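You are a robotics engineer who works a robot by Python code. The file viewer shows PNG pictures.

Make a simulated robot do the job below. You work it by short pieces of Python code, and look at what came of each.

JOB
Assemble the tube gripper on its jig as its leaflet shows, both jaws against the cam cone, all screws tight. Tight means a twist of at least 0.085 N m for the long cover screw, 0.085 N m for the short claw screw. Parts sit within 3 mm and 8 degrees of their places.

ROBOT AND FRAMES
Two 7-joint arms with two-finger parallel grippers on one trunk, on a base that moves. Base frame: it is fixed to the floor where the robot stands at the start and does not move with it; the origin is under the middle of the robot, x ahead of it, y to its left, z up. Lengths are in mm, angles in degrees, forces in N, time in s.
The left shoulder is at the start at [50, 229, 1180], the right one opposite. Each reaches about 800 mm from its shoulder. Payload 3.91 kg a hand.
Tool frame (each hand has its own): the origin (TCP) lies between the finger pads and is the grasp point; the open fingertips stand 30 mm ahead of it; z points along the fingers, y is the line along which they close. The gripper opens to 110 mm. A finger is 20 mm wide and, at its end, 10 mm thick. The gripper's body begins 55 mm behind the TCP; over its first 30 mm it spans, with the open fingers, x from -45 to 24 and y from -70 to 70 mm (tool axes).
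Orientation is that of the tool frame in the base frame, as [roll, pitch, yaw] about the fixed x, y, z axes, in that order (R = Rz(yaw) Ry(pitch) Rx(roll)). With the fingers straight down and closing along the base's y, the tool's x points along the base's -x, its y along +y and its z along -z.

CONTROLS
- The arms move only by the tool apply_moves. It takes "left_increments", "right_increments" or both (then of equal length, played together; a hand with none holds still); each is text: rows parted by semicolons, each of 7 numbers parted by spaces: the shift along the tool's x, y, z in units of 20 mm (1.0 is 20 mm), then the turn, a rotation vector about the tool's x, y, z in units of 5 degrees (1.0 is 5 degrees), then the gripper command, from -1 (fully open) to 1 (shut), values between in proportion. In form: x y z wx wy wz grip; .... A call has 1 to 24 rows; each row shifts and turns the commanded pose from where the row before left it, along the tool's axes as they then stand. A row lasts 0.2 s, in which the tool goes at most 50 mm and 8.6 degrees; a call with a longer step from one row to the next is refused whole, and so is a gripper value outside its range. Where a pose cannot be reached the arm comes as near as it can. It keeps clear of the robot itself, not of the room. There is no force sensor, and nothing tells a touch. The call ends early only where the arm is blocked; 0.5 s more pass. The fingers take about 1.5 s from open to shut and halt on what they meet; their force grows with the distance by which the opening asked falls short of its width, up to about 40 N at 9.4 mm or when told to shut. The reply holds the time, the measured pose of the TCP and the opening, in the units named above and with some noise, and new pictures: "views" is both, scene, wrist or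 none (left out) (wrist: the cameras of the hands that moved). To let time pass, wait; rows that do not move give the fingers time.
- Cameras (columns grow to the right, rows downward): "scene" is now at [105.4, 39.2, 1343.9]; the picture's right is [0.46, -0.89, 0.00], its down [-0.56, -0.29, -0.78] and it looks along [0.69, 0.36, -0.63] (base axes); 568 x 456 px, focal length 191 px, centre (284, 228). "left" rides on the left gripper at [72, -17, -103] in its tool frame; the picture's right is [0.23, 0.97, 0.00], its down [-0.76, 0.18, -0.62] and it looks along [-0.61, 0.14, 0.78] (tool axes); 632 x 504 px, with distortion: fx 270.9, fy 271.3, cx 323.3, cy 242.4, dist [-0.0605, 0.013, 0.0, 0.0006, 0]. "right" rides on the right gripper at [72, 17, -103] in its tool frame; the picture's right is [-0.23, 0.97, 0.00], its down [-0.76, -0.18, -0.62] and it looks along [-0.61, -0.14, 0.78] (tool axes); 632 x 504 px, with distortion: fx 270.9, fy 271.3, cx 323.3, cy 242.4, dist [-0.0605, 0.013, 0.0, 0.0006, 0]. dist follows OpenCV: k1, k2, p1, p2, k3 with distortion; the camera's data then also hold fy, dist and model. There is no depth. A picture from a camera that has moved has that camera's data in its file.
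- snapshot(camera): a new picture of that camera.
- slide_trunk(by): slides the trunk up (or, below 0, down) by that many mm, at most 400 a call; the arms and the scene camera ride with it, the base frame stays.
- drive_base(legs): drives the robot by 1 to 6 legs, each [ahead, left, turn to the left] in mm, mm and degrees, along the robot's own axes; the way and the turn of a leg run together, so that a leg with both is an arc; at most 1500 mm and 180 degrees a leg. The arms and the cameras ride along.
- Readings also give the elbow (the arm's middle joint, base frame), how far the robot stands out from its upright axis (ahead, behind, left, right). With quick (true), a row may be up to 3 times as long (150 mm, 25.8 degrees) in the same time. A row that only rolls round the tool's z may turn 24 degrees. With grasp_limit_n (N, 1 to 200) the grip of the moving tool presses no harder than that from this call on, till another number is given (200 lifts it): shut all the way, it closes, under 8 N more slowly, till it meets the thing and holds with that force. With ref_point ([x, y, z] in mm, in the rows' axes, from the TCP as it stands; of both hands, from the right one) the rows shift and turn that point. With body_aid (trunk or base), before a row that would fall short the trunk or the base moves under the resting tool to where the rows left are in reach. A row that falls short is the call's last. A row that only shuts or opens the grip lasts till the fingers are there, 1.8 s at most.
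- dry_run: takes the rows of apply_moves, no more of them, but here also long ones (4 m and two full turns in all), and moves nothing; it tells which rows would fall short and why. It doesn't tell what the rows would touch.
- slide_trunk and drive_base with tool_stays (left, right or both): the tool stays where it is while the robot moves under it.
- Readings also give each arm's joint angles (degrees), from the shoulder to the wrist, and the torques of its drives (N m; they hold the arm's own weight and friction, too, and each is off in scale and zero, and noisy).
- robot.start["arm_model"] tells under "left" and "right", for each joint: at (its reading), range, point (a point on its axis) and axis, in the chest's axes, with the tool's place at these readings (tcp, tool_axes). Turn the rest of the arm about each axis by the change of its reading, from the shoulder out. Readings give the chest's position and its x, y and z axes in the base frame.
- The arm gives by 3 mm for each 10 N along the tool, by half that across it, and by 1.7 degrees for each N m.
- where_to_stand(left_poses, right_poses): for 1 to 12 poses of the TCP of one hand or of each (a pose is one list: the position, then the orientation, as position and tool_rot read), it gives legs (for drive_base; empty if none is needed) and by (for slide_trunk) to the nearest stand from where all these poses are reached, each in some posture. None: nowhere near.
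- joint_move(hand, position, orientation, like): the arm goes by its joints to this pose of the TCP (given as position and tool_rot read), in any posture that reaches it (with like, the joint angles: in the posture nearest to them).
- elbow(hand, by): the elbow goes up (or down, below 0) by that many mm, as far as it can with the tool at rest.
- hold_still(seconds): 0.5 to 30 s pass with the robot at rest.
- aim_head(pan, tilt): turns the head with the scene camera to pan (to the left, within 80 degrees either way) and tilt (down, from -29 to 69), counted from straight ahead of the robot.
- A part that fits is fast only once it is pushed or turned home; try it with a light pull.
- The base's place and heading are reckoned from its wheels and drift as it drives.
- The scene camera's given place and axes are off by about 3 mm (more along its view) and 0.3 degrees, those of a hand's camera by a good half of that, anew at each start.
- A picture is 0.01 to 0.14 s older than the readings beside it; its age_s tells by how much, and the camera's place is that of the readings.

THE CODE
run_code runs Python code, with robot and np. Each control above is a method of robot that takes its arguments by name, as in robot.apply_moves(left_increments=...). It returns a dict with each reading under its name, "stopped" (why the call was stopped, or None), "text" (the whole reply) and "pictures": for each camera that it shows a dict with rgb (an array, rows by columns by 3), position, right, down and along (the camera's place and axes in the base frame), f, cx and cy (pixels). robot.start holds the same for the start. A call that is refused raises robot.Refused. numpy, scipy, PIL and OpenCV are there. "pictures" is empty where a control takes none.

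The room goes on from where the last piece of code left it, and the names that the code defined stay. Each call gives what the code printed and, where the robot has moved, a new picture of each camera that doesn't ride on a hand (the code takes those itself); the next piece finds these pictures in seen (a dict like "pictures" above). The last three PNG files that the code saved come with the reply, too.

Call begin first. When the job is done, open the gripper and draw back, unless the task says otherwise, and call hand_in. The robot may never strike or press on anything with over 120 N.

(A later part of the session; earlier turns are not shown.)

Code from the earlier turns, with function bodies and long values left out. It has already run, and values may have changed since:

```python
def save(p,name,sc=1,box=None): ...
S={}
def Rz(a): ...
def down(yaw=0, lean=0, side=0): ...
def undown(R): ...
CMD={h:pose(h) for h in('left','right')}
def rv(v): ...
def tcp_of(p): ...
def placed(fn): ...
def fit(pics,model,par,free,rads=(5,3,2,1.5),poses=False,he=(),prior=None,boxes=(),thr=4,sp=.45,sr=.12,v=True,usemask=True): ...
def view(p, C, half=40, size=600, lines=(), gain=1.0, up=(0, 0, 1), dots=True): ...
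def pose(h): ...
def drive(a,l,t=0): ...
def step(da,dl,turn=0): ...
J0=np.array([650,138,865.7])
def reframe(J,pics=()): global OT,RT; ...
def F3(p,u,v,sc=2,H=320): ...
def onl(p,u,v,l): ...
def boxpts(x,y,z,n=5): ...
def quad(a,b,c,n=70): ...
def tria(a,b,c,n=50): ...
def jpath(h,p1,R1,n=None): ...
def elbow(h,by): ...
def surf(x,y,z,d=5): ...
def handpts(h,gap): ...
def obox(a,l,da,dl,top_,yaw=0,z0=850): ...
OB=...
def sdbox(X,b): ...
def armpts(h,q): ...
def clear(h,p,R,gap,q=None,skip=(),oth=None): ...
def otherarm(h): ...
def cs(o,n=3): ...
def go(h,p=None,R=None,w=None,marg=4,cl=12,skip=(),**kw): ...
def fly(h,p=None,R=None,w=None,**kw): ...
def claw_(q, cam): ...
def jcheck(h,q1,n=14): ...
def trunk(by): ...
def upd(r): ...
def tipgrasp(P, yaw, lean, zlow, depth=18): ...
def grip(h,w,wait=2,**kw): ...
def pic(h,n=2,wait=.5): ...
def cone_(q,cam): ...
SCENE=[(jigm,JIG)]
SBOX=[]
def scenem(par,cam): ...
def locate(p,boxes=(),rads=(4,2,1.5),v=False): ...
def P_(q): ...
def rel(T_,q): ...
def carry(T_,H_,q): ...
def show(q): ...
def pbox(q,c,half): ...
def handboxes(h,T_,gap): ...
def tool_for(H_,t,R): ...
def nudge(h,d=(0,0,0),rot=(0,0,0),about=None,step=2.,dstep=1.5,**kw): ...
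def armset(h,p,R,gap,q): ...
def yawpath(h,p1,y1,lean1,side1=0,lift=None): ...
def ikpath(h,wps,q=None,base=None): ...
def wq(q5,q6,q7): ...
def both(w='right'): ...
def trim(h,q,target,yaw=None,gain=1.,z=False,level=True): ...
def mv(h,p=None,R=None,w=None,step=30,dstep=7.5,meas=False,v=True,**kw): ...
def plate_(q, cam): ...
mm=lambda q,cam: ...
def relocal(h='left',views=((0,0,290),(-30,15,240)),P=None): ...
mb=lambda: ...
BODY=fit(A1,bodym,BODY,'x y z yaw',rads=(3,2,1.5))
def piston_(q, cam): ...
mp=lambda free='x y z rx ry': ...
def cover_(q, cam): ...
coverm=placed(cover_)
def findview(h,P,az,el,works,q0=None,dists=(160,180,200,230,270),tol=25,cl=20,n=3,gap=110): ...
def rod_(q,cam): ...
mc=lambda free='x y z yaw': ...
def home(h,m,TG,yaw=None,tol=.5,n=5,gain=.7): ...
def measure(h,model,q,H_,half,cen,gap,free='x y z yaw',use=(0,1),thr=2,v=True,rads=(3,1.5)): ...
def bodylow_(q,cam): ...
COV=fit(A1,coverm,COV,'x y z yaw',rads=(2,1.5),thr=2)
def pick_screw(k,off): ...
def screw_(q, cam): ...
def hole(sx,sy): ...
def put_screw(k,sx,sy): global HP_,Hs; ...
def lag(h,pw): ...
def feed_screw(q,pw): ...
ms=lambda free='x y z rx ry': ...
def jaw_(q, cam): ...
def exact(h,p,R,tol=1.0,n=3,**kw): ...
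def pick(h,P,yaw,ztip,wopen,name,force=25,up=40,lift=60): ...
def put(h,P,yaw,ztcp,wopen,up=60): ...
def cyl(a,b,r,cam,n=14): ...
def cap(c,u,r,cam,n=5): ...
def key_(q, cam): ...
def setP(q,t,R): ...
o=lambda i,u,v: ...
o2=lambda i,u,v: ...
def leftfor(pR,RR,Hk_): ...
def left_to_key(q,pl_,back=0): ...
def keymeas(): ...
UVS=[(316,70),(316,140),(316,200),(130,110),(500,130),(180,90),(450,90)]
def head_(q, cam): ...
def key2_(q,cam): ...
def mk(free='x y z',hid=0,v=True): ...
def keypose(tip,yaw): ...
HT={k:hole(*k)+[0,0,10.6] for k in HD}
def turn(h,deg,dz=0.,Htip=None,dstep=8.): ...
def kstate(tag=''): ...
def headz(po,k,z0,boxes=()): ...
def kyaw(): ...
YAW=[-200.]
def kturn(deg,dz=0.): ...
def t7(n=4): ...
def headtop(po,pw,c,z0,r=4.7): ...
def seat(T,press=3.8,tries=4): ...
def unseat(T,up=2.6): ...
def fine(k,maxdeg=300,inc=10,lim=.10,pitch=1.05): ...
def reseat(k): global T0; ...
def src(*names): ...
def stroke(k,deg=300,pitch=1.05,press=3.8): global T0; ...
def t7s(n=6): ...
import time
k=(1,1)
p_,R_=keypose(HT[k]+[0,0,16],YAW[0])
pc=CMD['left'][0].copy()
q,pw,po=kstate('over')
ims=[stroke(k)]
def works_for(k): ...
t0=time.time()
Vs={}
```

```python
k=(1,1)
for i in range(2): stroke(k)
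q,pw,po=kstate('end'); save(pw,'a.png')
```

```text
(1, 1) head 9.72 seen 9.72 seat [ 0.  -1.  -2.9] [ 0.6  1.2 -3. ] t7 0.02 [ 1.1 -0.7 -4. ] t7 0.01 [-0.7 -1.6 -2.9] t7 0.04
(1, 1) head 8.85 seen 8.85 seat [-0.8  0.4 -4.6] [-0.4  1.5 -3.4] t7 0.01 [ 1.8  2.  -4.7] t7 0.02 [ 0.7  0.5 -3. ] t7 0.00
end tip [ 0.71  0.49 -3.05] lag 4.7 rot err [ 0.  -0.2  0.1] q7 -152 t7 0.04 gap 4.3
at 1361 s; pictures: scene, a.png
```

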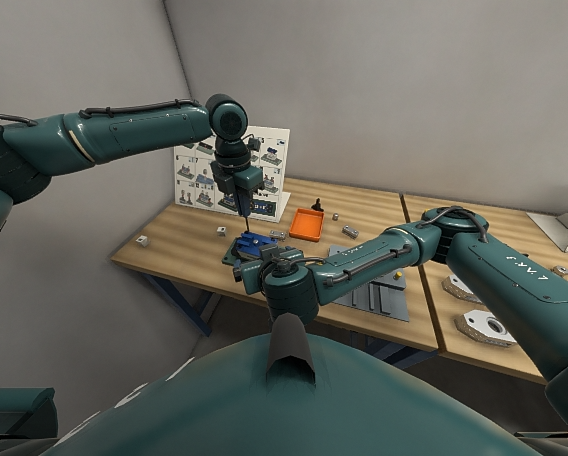

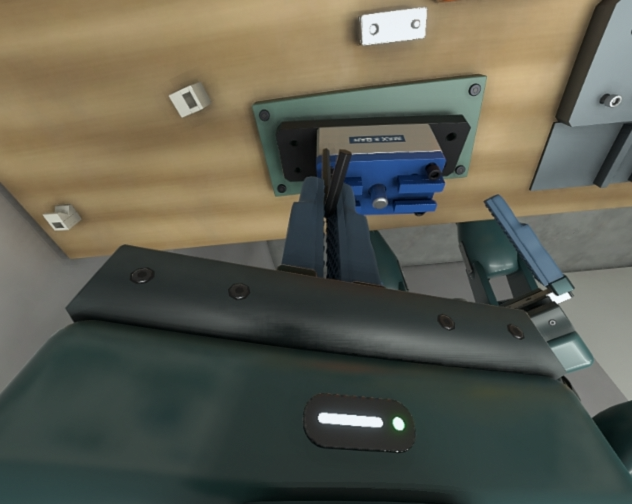

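```python
T0=HT[(1,1)]
unseat(T0,up=3); kturn(-100-YAW[0])
for p_,x_ in (([620,60,1006],(45,56)),([719,63,1006],(64,60))):
    try:
        fly('right',p_,down(*x_),cl=15); print('ok',S['right_joint angles'])
    except Exception as e: print('X',e); break
q,pw,po=kstate('view'); save(po,'a.png'); save(view(po,hole(1,1)+[0,0,7],(20,20),600,gain=1.7),'b.png')
print(headtop(po,None,hole(1,1),T0[2])-929.55,T0[2]-929.55)
```

```text
ok [78.3, 31.8, -92.1, 135.8, 22.4, -78.2, 79.9]
ok [85.4, 43.6, -96.9, 116.7, 39.4, -32.9, 51.2]
view tip [0.73 1.16 6.23] lag 3.3 rot err [-0.2  0.  -0. ] q7 -53 t7 0.02 gap 4.3
7.859859148587589 7.97025130906502
at 1370 s; pictures: scene, a.png, b.png
```

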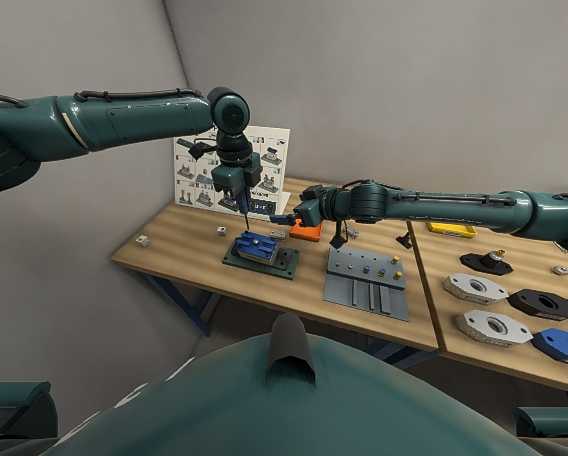

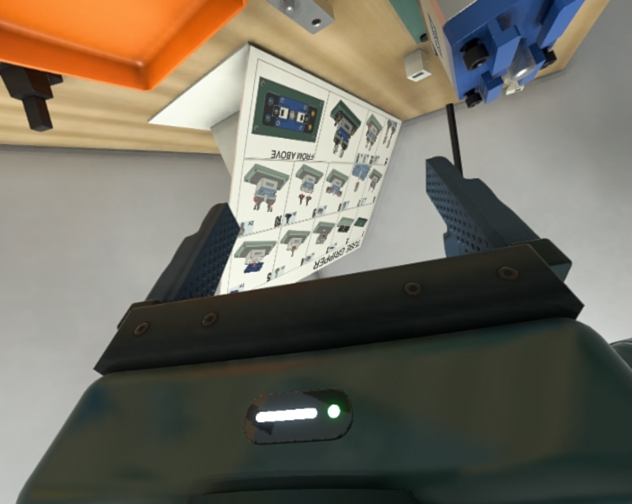

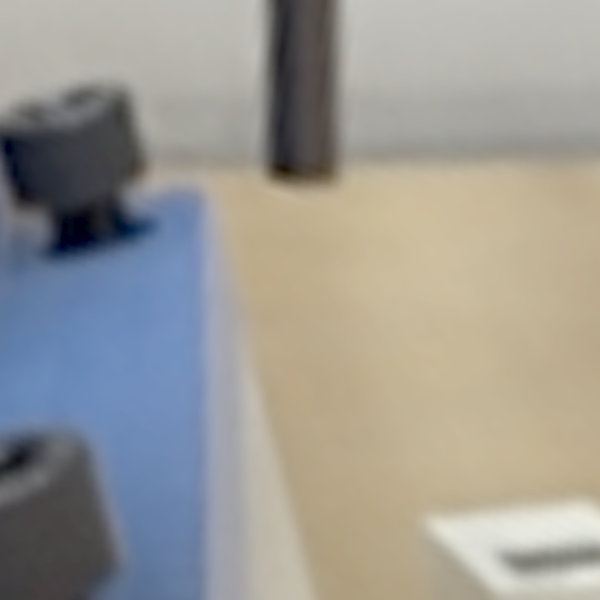

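```python
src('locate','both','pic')
pw,po=both('left')
print(pose('left')[0],CMD['left'][0],tcp_of(pw)[0]); print(pose('right')[0],CMD['right'][0],tcp_of(po)[0])
print(S['text'] if 'text' in S else S.keys())
save(pw,'a.png',sc=2); save(po,'b.png',sc=4,box=(380,0,632,200))
```

```text
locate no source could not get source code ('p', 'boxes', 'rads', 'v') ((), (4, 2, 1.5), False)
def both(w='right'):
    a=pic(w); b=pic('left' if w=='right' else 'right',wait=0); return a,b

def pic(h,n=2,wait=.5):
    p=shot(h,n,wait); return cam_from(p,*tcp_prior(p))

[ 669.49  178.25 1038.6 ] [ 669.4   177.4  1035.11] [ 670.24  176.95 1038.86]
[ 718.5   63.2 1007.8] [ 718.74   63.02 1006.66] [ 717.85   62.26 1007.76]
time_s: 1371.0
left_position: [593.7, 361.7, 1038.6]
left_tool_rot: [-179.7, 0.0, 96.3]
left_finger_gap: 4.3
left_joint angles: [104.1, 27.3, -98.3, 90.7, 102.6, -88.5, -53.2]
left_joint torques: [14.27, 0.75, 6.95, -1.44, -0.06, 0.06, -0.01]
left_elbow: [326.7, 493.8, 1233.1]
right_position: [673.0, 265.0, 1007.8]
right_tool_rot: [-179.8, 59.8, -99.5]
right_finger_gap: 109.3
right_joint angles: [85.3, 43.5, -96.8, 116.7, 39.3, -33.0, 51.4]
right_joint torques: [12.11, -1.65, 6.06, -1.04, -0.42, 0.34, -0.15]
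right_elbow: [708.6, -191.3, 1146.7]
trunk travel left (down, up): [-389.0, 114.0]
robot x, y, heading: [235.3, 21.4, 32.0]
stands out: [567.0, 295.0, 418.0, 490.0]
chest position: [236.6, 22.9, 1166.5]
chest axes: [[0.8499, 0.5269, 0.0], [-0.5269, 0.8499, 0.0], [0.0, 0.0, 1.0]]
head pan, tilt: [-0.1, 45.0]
at 1371 s; pictures: scene, a.png, b.png
```

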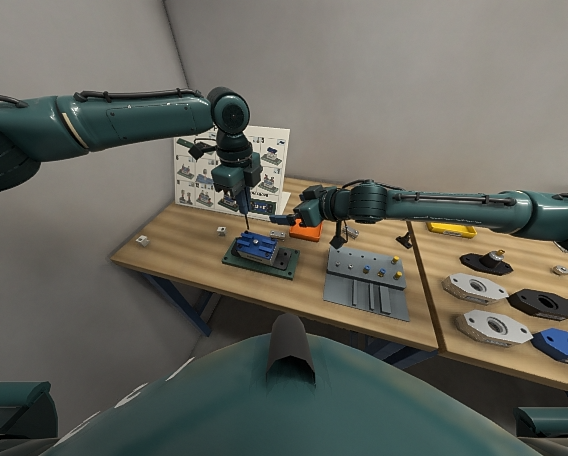

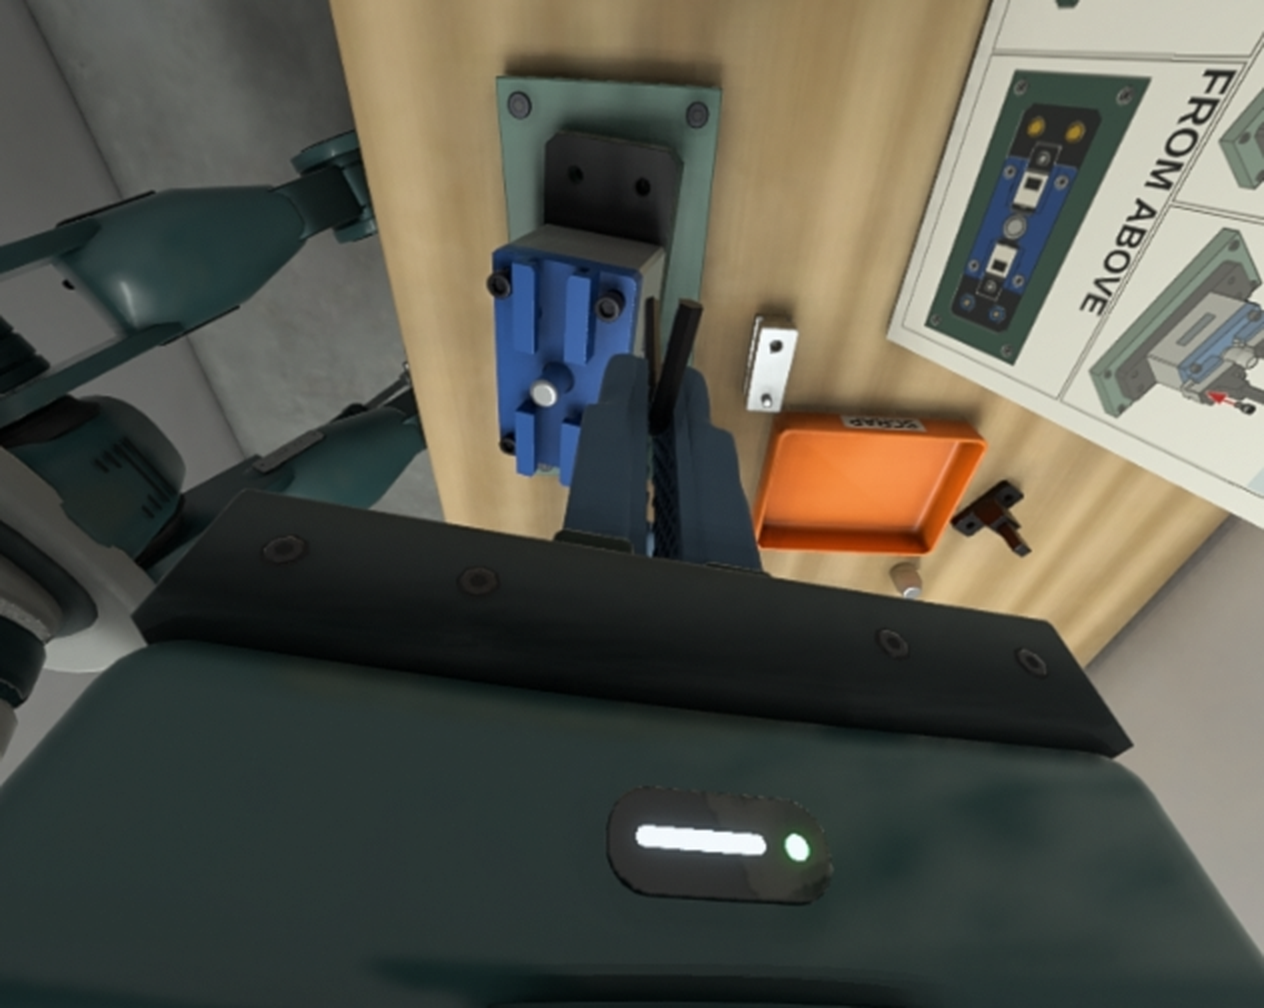

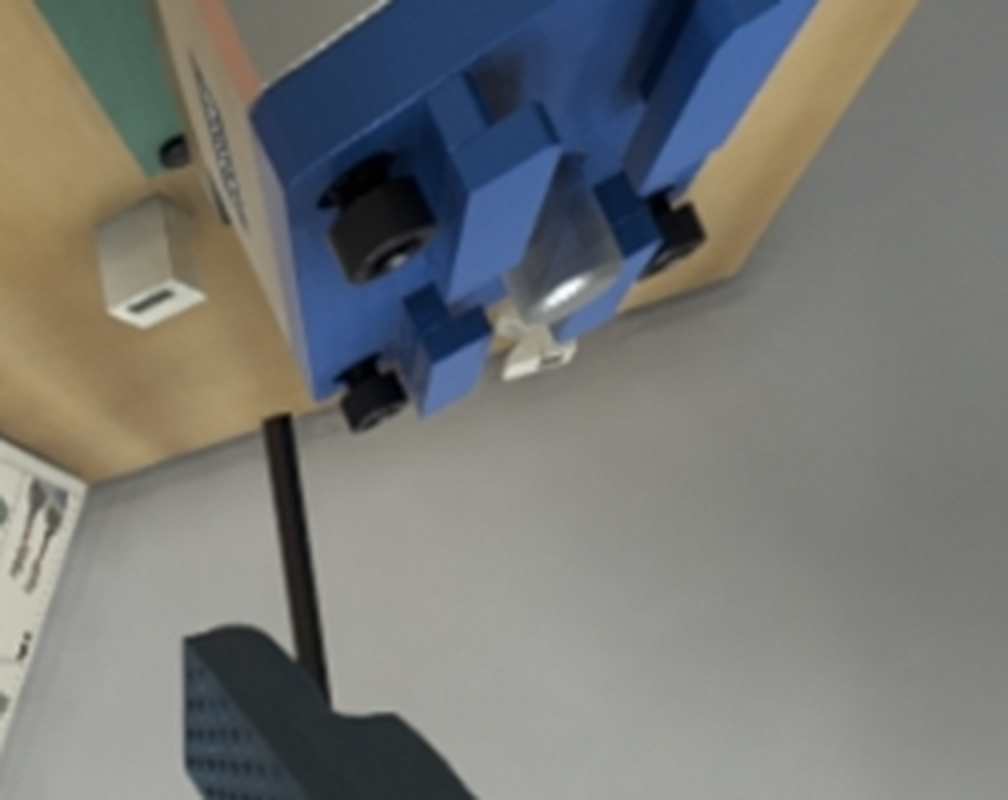

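```python
def mm_(q,cam):
    R=Rz(q['yaw']); t=np.array([q['x'],q['y'],q['z']]); return [(l-J0)@R.T+t for l in scenem(0,R.T@(cam-t)+J0)]
pw,po=both('left')
for nm,p in (('left',pw),('right',po)):
    for dx in (-10,-15):
        J=fit([p],mm_,dict(x=650.+dx,y=138.,z=865.7,yaw=0.),'x y z yaw',rads=(6,4,3,1.5),v=True)
        print(nm,J)
J=fit([pw,po],mm_,dict(x=650.-14,y=138.,z=865.7,yaw=0.),'x y z yaw',rads=(6,4,3,1.5),v=True); print(J)
save(np.hstack([np.array(view(p,J0+[-14,0,40],(110,110),600,lines=mm_(J,p['position']))) for p in (pw,po)]),'a.png')
```

```text
x=640.86(0.13) y=140.08(0.12) z=867.90(0.47) yaw=-0.70(0.14) | n [159] med px [0.62]
left {'x': np.float64(640.8595791912578), 'y': np.float64(140.07531313029918), 'z': np.float64(867.897451763691), 'yaw': np.float64(-0.7042107063893981)}
x=634.27(0.13) y=139.86(0.12) z=865.79(0.40) yaw=0.22(0.13) | n [197] med px [0.62]
left {'x': np.float64(634.2682029773707), 'y': np.float64(139.85793791328717), 'z': np.float64(865.7857761711596), 'yaw': np.float64(0.21833794638782855)}
x=639.09(0.06) y=147.49(0.62) z=864.21(0.21) yaw=-0.97(0.11) | n [98] med px [0.53]
right {'x': np.float64(639.0885708478831), 'y': np.float64(147.491811312268), 'z': np.float64(864.2120779392661), 'yaw': np.float64(-0.9689944543632077)}
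x=633.90(0.08) y=136.71(0.81) z=865.58(0.26) yaw=0.79(0.12) | n [73] med px [0.9]
right {'x': np.float64(633.9004208831238), 'y': np.float64(136.7082846611111), 'z': np.float64(865.5786148533502), 'yaw': np.float64(0.7921357287693523)}
x=634.96(0.07) y=140.02(0.09) z=866.92(0.11) yaw=0.39(0.10) | n [194, 90] med px [0.7  0.76]
{'x': np.float64(634.956144158188), 'y': np.float64(140.0188876427111), 'z': np.float64(866.9230900168395), 'yaw': np.float64(0.3946557131258407)}
at 1371 s; pictures: scene, a.png
```

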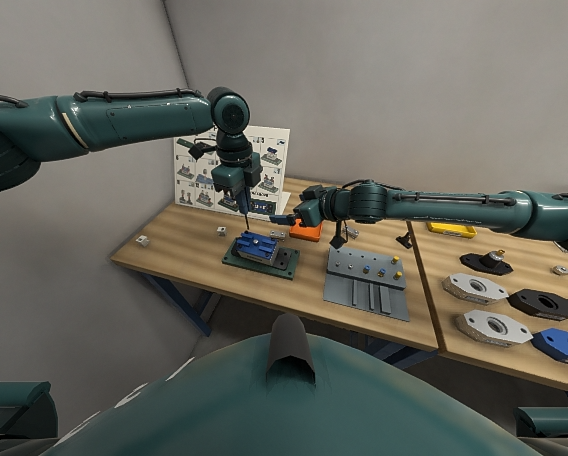

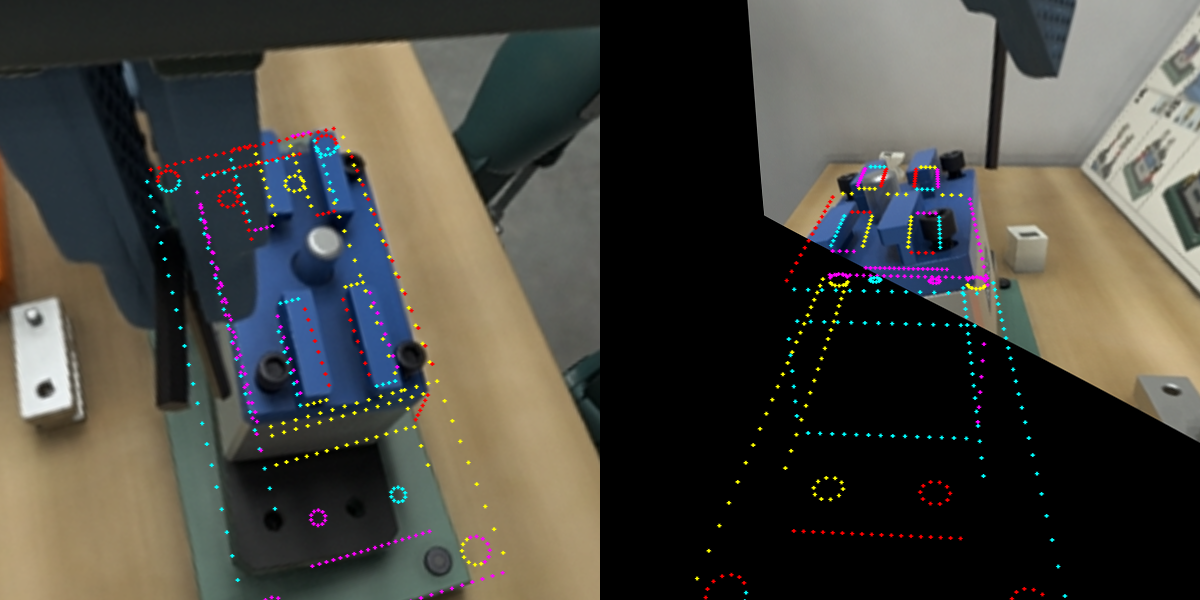

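```python
pw,po=both('left')
save(view(pw,J0+[0,30,40],(100,100),1000,lines=scenem(0,pw['position']),gain=1.3),'a.png')
save(view(po,J0+[0,0,70],(60,50),1000,lines=scenem(0,po['position']),gain=1.5),'b.png')
ps=robot.snapshot(camera='scene')['pictures']['scene']
save(ps,'c.png',sc=8,box=(210,210,320,295))
```

```text
at 1372 s; pictures: scene, a.png, b.png, c.png
```

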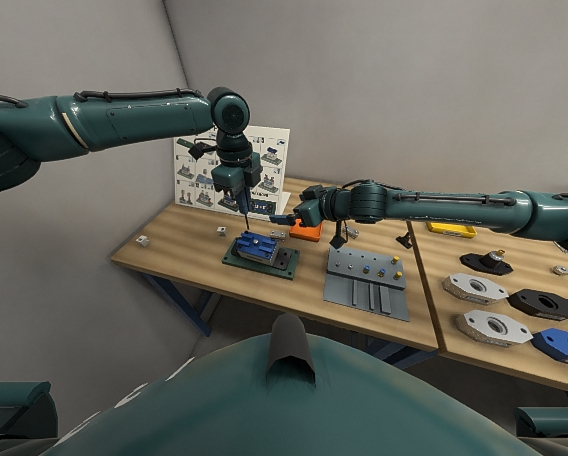

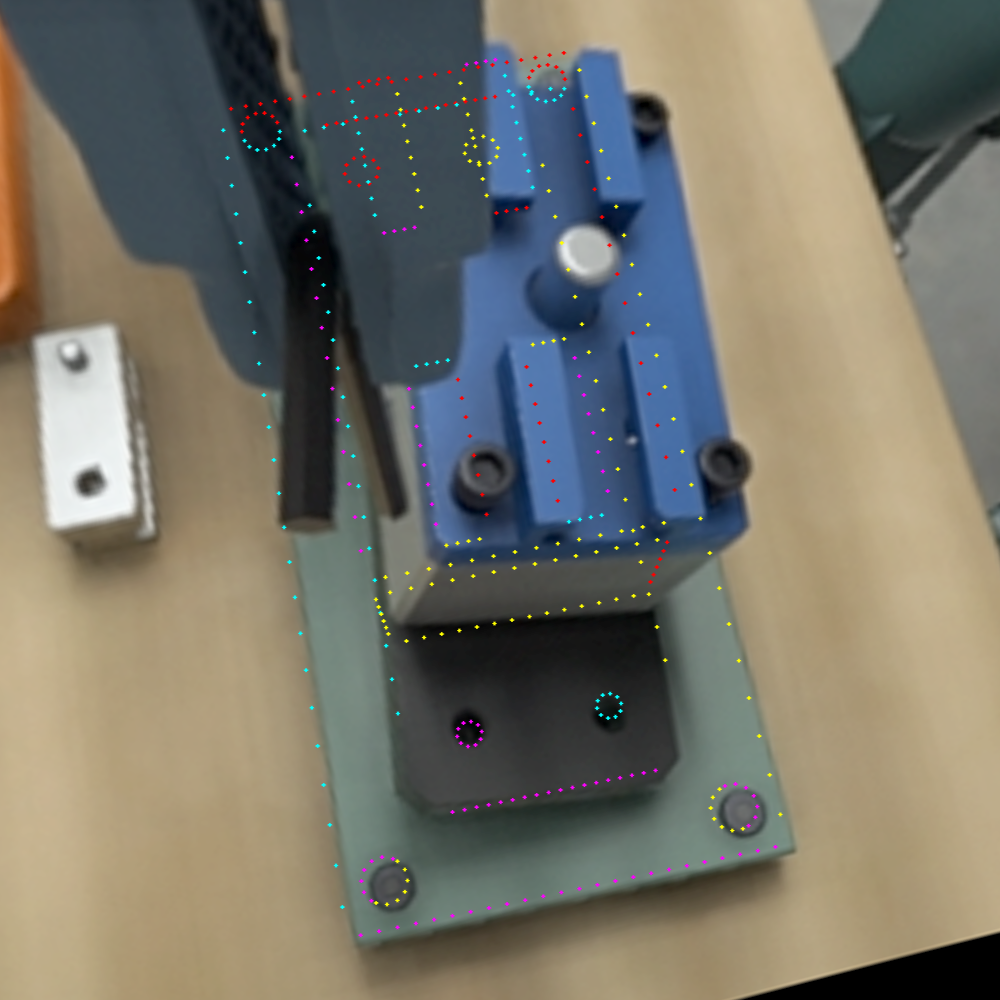

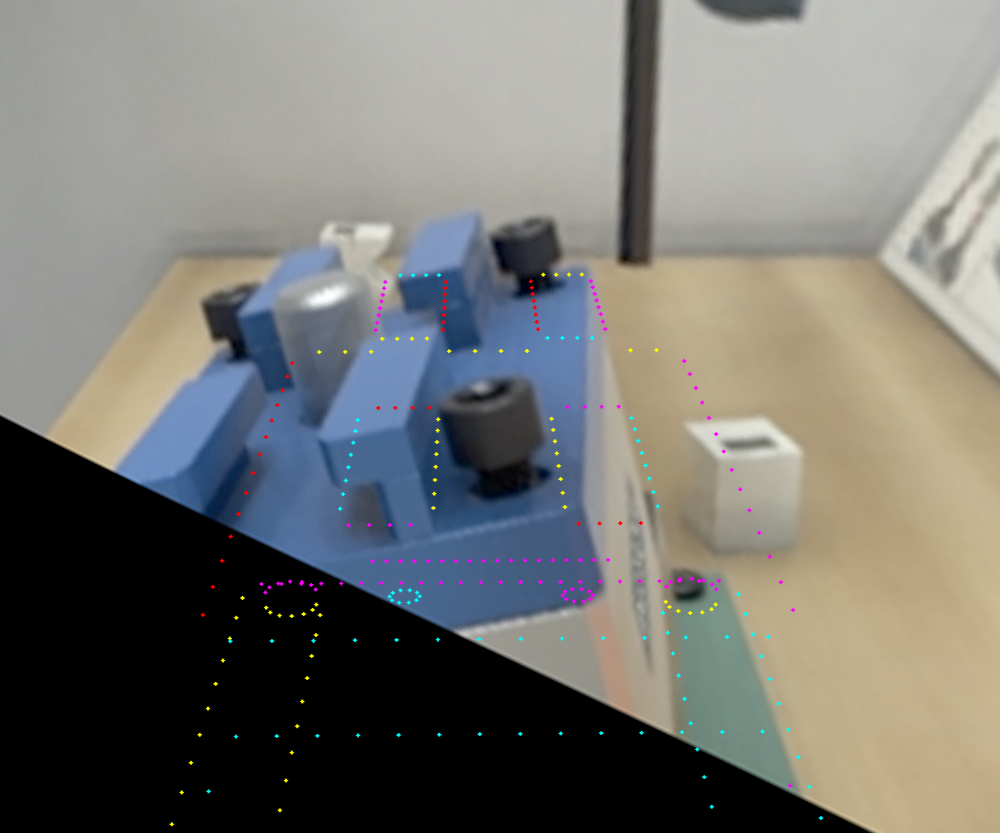

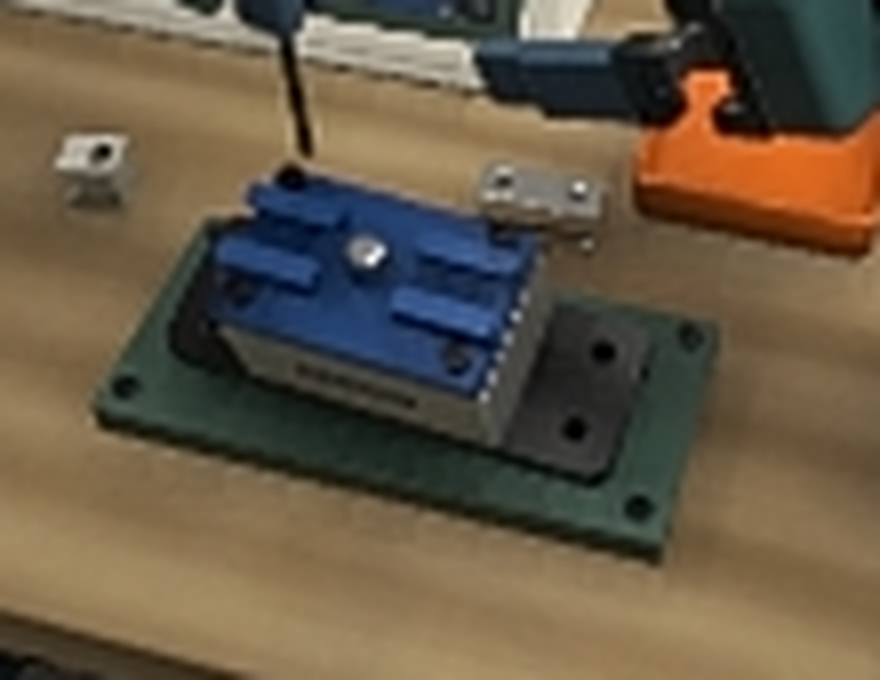

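```python
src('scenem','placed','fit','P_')
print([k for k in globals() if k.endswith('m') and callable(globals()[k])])
print(SCENE if len(str(SCENE))<1500 else len(SCENE))
```

```text
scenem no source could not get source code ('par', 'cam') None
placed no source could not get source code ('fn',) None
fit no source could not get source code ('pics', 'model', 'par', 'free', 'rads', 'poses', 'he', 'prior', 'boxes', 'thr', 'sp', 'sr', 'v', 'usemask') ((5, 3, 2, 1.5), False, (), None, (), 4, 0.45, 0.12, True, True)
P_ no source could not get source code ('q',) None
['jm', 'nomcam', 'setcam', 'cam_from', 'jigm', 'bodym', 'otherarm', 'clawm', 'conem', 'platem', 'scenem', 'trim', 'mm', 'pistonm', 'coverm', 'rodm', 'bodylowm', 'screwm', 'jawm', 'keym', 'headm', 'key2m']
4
at 1372 s; pictures: none, as the robot has not moved
```

```python
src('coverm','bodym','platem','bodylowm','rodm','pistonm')
print(COV, [ (k,globals()[k]) for k in ('BODY','PLATE','PIST','ROD','PL','BD') if k in globals()])
print(SBOX)
import dis
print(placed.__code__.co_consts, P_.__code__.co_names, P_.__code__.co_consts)
```

```text
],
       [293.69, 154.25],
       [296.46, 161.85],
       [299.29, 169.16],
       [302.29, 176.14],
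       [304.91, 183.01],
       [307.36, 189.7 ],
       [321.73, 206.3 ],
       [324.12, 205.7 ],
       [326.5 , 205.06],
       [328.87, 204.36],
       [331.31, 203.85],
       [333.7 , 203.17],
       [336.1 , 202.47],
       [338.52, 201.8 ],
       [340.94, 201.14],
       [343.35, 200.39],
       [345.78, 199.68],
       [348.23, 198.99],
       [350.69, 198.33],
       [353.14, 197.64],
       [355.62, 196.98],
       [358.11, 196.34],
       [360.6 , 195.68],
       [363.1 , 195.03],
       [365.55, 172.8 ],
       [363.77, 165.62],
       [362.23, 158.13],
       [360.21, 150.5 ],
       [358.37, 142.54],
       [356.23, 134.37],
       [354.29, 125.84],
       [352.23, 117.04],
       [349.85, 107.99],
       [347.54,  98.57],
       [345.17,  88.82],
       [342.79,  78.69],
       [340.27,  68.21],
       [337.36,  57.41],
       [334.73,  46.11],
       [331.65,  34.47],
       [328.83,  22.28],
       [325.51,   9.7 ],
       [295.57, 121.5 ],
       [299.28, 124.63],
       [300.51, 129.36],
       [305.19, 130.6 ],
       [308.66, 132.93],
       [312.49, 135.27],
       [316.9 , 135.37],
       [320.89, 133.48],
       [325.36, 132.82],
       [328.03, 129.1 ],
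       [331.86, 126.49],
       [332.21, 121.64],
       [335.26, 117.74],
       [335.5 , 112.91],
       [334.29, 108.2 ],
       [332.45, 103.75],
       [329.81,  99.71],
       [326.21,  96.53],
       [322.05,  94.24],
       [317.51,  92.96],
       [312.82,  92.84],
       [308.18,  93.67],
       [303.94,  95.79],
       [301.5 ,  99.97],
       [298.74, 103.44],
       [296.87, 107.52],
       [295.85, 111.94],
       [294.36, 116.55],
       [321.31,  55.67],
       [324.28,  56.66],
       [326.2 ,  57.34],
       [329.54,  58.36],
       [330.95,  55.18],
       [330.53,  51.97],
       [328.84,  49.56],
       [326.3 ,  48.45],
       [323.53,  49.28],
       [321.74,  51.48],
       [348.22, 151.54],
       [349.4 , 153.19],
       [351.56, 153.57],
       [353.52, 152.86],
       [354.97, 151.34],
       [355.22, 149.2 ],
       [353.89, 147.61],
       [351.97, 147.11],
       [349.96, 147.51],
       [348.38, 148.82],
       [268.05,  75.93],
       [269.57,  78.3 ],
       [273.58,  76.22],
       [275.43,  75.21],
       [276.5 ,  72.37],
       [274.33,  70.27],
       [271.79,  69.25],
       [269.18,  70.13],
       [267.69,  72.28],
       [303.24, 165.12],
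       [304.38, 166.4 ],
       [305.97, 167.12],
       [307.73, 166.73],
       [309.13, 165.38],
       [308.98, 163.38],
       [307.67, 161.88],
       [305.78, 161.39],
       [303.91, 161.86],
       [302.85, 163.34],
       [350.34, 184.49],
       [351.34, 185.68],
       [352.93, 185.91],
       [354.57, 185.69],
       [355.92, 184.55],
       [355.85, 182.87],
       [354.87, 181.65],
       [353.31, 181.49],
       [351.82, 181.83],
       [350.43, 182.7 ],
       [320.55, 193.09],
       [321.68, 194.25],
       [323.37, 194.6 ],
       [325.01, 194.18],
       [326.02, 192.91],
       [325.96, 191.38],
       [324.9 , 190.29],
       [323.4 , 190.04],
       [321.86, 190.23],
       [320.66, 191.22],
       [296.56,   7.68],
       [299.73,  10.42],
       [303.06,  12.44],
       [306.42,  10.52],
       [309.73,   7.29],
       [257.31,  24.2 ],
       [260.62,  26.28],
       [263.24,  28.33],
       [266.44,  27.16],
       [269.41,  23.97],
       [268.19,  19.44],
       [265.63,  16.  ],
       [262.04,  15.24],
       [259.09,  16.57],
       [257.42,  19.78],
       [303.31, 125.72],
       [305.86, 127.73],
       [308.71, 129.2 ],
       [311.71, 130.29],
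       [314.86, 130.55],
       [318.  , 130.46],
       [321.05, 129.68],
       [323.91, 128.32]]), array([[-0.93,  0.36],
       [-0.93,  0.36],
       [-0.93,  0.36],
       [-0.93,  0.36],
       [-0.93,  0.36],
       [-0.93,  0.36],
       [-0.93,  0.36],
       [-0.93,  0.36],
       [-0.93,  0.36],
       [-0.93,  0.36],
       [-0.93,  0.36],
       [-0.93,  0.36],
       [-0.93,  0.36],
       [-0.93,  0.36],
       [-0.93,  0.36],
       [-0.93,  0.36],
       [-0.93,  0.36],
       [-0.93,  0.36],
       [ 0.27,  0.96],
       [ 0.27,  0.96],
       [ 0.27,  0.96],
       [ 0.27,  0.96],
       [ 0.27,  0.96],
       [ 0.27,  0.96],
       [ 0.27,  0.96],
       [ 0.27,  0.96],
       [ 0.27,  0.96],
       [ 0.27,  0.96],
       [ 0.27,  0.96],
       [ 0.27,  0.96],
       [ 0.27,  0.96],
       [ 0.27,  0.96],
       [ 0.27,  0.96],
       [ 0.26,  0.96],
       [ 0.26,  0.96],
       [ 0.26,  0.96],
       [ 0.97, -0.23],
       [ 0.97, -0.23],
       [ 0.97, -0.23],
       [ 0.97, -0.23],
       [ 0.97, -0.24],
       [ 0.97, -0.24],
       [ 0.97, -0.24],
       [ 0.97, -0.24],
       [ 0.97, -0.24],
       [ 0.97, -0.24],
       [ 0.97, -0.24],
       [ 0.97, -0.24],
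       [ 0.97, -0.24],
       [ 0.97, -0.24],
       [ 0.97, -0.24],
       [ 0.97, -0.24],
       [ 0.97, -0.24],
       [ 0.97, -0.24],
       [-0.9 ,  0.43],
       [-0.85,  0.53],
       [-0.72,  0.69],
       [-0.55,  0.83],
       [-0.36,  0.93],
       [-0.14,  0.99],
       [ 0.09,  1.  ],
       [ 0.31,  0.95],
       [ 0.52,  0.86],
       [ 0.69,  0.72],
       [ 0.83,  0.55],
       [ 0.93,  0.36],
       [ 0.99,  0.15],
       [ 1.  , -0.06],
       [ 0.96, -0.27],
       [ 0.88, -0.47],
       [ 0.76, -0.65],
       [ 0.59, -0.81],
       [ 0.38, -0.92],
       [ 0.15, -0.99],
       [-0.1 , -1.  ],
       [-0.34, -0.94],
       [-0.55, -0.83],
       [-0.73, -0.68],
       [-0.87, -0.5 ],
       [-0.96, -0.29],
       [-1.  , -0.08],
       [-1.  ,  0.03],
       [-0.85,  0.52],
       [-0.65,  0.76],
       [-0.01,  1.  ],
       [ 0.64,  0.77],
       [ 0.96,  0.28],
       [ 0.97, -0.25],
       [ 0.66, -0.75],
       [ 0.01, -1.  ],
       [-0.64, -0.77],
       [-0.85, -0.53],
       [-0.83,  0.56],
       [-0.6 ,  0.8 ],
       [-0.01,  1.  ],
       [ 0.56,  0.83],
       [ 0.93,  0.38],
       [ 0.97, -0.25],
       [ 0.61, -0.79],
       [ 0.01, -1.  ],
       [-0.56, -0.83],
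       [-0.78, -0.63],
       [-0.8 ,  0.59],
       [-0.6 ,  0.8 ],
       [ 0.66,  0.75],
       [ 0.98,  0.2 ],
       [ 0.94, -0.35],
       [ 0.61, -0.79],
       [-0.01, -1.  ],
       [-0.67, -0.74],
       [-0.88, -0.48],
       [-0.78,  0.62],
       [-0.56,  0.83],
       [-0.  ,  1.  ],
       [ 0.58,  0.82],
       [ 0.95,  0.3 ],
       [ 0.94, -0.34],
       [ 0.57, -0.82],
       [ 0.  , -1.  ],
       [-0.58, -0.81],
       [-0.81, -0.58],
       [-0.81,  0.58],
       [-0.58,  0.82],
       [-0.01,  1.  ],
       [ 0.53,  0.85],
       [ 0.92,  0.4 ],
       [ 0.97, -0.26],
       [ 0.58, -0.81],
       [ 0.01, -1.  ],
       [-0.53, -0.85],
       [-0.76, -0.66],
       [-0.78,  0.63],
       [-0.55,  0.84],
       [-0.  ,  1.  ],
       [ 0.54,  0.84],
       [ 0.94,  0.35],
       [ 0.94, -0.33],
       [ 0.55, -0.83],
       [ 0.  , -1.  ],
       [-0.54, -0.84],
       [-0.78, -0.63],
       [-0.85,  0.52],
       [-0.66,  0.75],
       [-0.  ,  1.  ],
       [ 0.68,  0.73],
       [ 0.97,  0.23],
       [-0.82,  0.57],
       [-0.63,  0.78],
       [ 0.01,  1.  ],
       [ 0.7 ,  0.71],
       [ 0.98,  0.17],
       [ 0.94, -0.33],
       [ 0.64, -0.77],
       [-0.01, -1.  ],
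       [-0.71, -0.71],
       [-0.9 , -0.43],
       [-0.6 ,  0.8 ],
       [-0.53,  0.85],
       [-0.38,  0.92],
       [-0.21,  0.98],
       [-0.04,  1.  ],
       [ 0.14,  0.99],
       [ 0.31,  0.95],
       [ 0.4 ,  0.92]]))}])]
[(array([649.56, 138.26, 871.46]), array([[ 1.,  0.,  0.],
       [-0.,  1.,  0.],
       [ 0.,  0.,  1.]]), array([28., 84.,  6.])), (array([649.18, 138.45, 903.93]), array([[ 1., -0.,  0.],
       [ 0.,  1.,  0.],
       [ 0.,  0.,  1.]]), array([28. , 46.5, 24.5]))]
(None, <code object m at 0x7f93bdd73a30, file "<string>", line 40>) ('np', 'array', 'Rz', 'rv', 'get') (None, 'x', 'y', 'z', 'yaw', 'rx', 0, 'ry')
at 1372 s; pictures: none, as the robot has not moved
```

```python
print({k:round(float(v),2) for k,v in COV.items()})
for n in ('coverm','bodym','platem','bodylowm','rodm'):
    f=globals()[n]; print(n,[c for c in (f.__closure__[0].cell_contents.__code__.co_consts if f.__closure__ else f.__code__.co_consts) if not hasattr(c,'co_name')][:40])
pw,po=both('left')
def tilted(q,piv,ry):
    p,R=P_(q); Q=rv([0,ry,0]); return setP(q,piv+Q@(p-piv),Q@R)
q0=tilted(dict(COV,rx=0.,ry=0.),np.array([649.2,138.5,879.5]),-14.)
print({k:round(float(v),2) for k,v in q0.items()})
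save(np.hstack([np.array(view(p,J0+[-5,0,60],(70,70),700,lines=coverm(q0,p['position']),gain=1.4)) for p in (pw,po)]),'a.png')
```

```text
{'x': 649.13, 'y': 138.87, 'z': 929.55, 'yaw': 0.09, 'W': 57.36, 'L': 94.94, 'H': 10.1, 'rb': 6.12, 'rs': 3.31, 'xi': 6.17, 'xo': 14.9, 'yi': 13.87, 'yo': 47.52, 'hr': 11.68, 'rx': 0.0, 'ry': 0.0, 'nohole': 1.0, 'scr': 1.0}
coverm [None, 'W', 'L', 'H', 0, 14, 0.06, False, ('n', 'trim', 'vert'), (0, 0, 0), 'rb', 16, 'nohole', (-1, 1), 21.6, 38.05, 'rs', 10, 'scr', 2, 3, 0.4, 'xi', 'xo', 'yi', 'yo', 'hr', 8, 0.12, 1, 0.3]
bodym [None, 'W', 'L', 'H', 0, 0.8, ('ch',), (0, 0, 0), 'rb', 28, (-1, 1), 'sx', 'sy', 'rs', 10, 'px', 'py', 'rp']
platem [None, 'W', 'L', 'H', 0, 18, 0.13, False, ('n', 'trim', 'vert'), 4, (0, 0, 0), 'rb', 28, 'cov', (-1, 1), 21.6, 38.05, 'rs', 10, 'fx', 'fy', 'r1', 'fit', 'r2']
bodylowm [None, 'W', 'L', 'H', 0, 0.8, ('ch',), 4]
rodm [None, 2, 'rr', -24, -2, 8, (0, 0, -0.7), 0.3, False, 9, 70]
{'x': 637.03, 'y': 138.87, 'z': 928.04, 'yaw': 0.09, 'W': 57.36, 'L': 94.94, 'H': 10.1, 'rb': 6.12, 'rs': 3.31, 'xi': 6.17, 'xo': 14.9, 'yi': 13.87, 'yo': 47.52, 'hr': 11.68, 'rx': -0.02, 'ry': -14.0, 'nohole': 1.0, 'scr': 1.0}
at 1373 s; pictures: scene, a.png
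```

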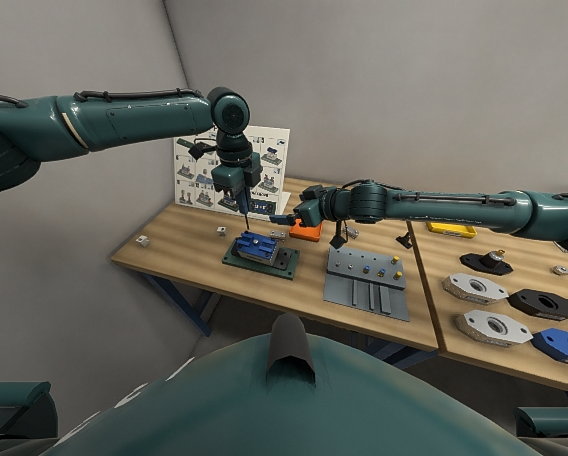

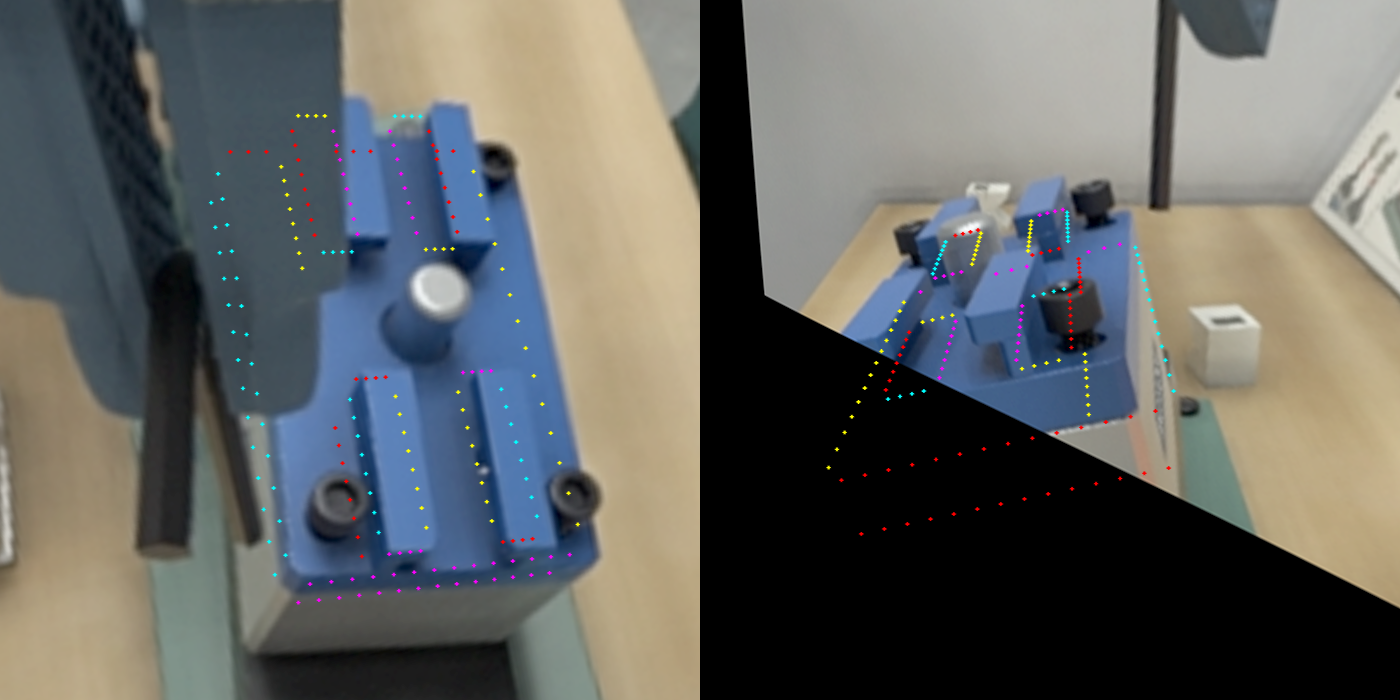

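```python
res=[]
for ry in (-12,-14,-16):
    q0=tilted(dict(COV,rx=0.,ry=0.),np.array([649.2-28.5,138.5,879.5]),ry)
    q=fit([pw,po],coverm,q0,'x y z yaw rx ry',rads=(6,4,2.5,1.5),thr=2,boxes=handboxes('left',tcp_of(pw),5)); res.append(q)
q=res[1]
save(np.hstack([np.array(view(p,J0+[-5,0,60],(70,70),700,lines=coverm(q,p['position']),gain=1.4)) for p in (pw,po)]),'a.png')
p,R=P_(q)
for sx in (-1,1):
    for sy in (-1,1): print(sx,sy,(p+R@[sx*28.5,sy*47.5,-50]).round(1))
print({k:round(float(v),2) for k,v in BODY.items() if np.isscalar(v)} if 'BODY' in globals() else '')
```

```text
x=636.23(0.08) y=139.07(0.17) z=933.13(0.10) yaw=1.77(0.13) rx=-2.06(0.19) ry=-11.86(0.34) | n [90, 83] med px [0.68 0.61]
x=635.59(0.06) y=141.52(0.14) z=934.16(0.10) yaw=-0.17(0.10) rx=1.92(0.15) ry=-13.58(0.34) | n [107, 97] med px [0.66 0.56]
x=633.27(0.09) y=141.87(0.10) z=935.72(0.09) yaw=-3.60(0.15) rx=-0.24(0.13) ry=-13.95(0.27) | n [129, 131] med px [0.35 0.62]
-1 -1 [619.7  95.9 877.3]
-1 1 [619.6 190.8 880.5]
1 -1 [675.1  95.5 890.7]
1 1 [675.  190.4 893.8]
{'x': 649.18, 'y': 138.45, 'z': 919.43, 'yaw': 0.05, 'W': 58.05, 'L': 95.62, 'H': 40.0, 'rb': 16.94, 'sx': 21.61, 'sy': 38.08, 'rs': 4.1, 'px': 12.08, 'py': 27.04, 'rp': 4.0, 'rx': 0.0, 'ry': 0.0}
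at 1373 s; pictures: a.png
```

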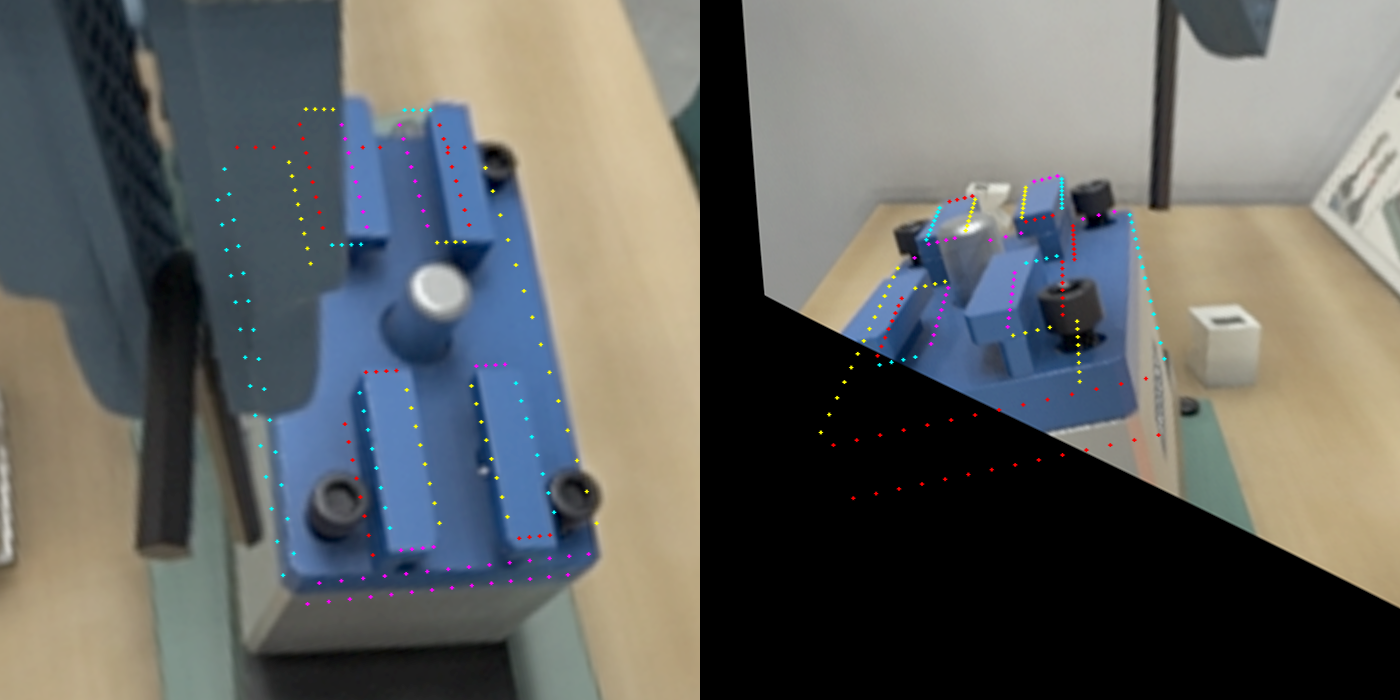

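```python
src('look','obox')
nudge('left',[0,0,50],step=6)
print(OB['stack'])
V=findview('right',[650,100,885],90,12,[CMD['left']+(5,)],tol=20,n=6,dists=(140,160,180,200,230))
```

```text
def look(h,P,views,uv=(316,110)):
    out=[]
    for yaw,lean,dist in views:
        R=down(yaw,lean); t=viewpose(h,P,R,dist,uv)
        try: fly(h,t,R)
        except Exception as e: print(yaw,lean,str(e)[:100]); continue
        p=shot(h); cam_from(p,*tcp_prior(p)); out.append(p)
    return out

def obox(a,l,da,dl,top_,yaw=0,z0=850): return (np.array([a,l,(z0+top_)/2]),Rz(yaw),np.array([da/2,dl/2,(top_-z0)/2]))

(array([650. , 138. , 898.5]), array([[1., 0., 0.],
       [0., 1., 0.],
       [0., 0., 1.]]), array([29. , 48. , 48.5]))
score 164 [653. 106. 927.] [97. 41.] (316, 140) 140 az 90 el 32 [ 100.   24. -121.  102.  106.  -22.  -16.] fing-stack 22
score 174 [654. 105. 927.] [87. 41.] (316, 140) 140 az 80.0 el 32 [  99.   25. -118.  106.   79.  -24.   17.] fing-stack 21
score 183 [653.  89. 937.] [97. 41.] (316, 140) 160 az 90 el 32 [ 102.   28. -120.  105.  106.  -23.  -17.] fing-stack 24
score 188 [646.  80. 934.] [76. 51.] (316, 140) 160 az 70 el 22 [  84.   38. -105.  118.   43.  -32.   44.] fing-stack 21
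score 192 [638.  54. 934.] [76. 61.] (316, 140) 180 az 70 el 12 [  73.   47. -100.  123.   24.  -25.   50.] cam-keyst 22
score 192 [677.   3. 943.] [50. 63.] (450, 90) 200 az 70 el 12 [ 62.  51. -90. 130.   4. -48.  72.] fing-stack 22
at 1375 s; pictures: scene
```

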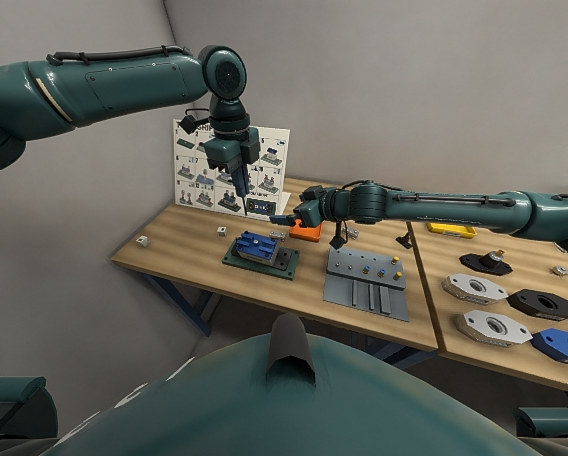

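```python
OB['stack']=obox(643,139,76,102,956)
fly('right',[690,5,1000],down(55,58),cl=15)
fly('right',[685,0,955],down(52,58),cl=15)
po=pic('right'); print(S['right_joint angles'])
save(po,'a.png',sc=1.5); save(view(po,J0+[-5,-30,45],(70,60),1000,gain=1.6),'b.png')
```

```text
[70.3, 51.9, -93.6, 128.7, 16.6, -46.5, 66.7]
at 1379 s; pictures: scene, a.png, b.png
```

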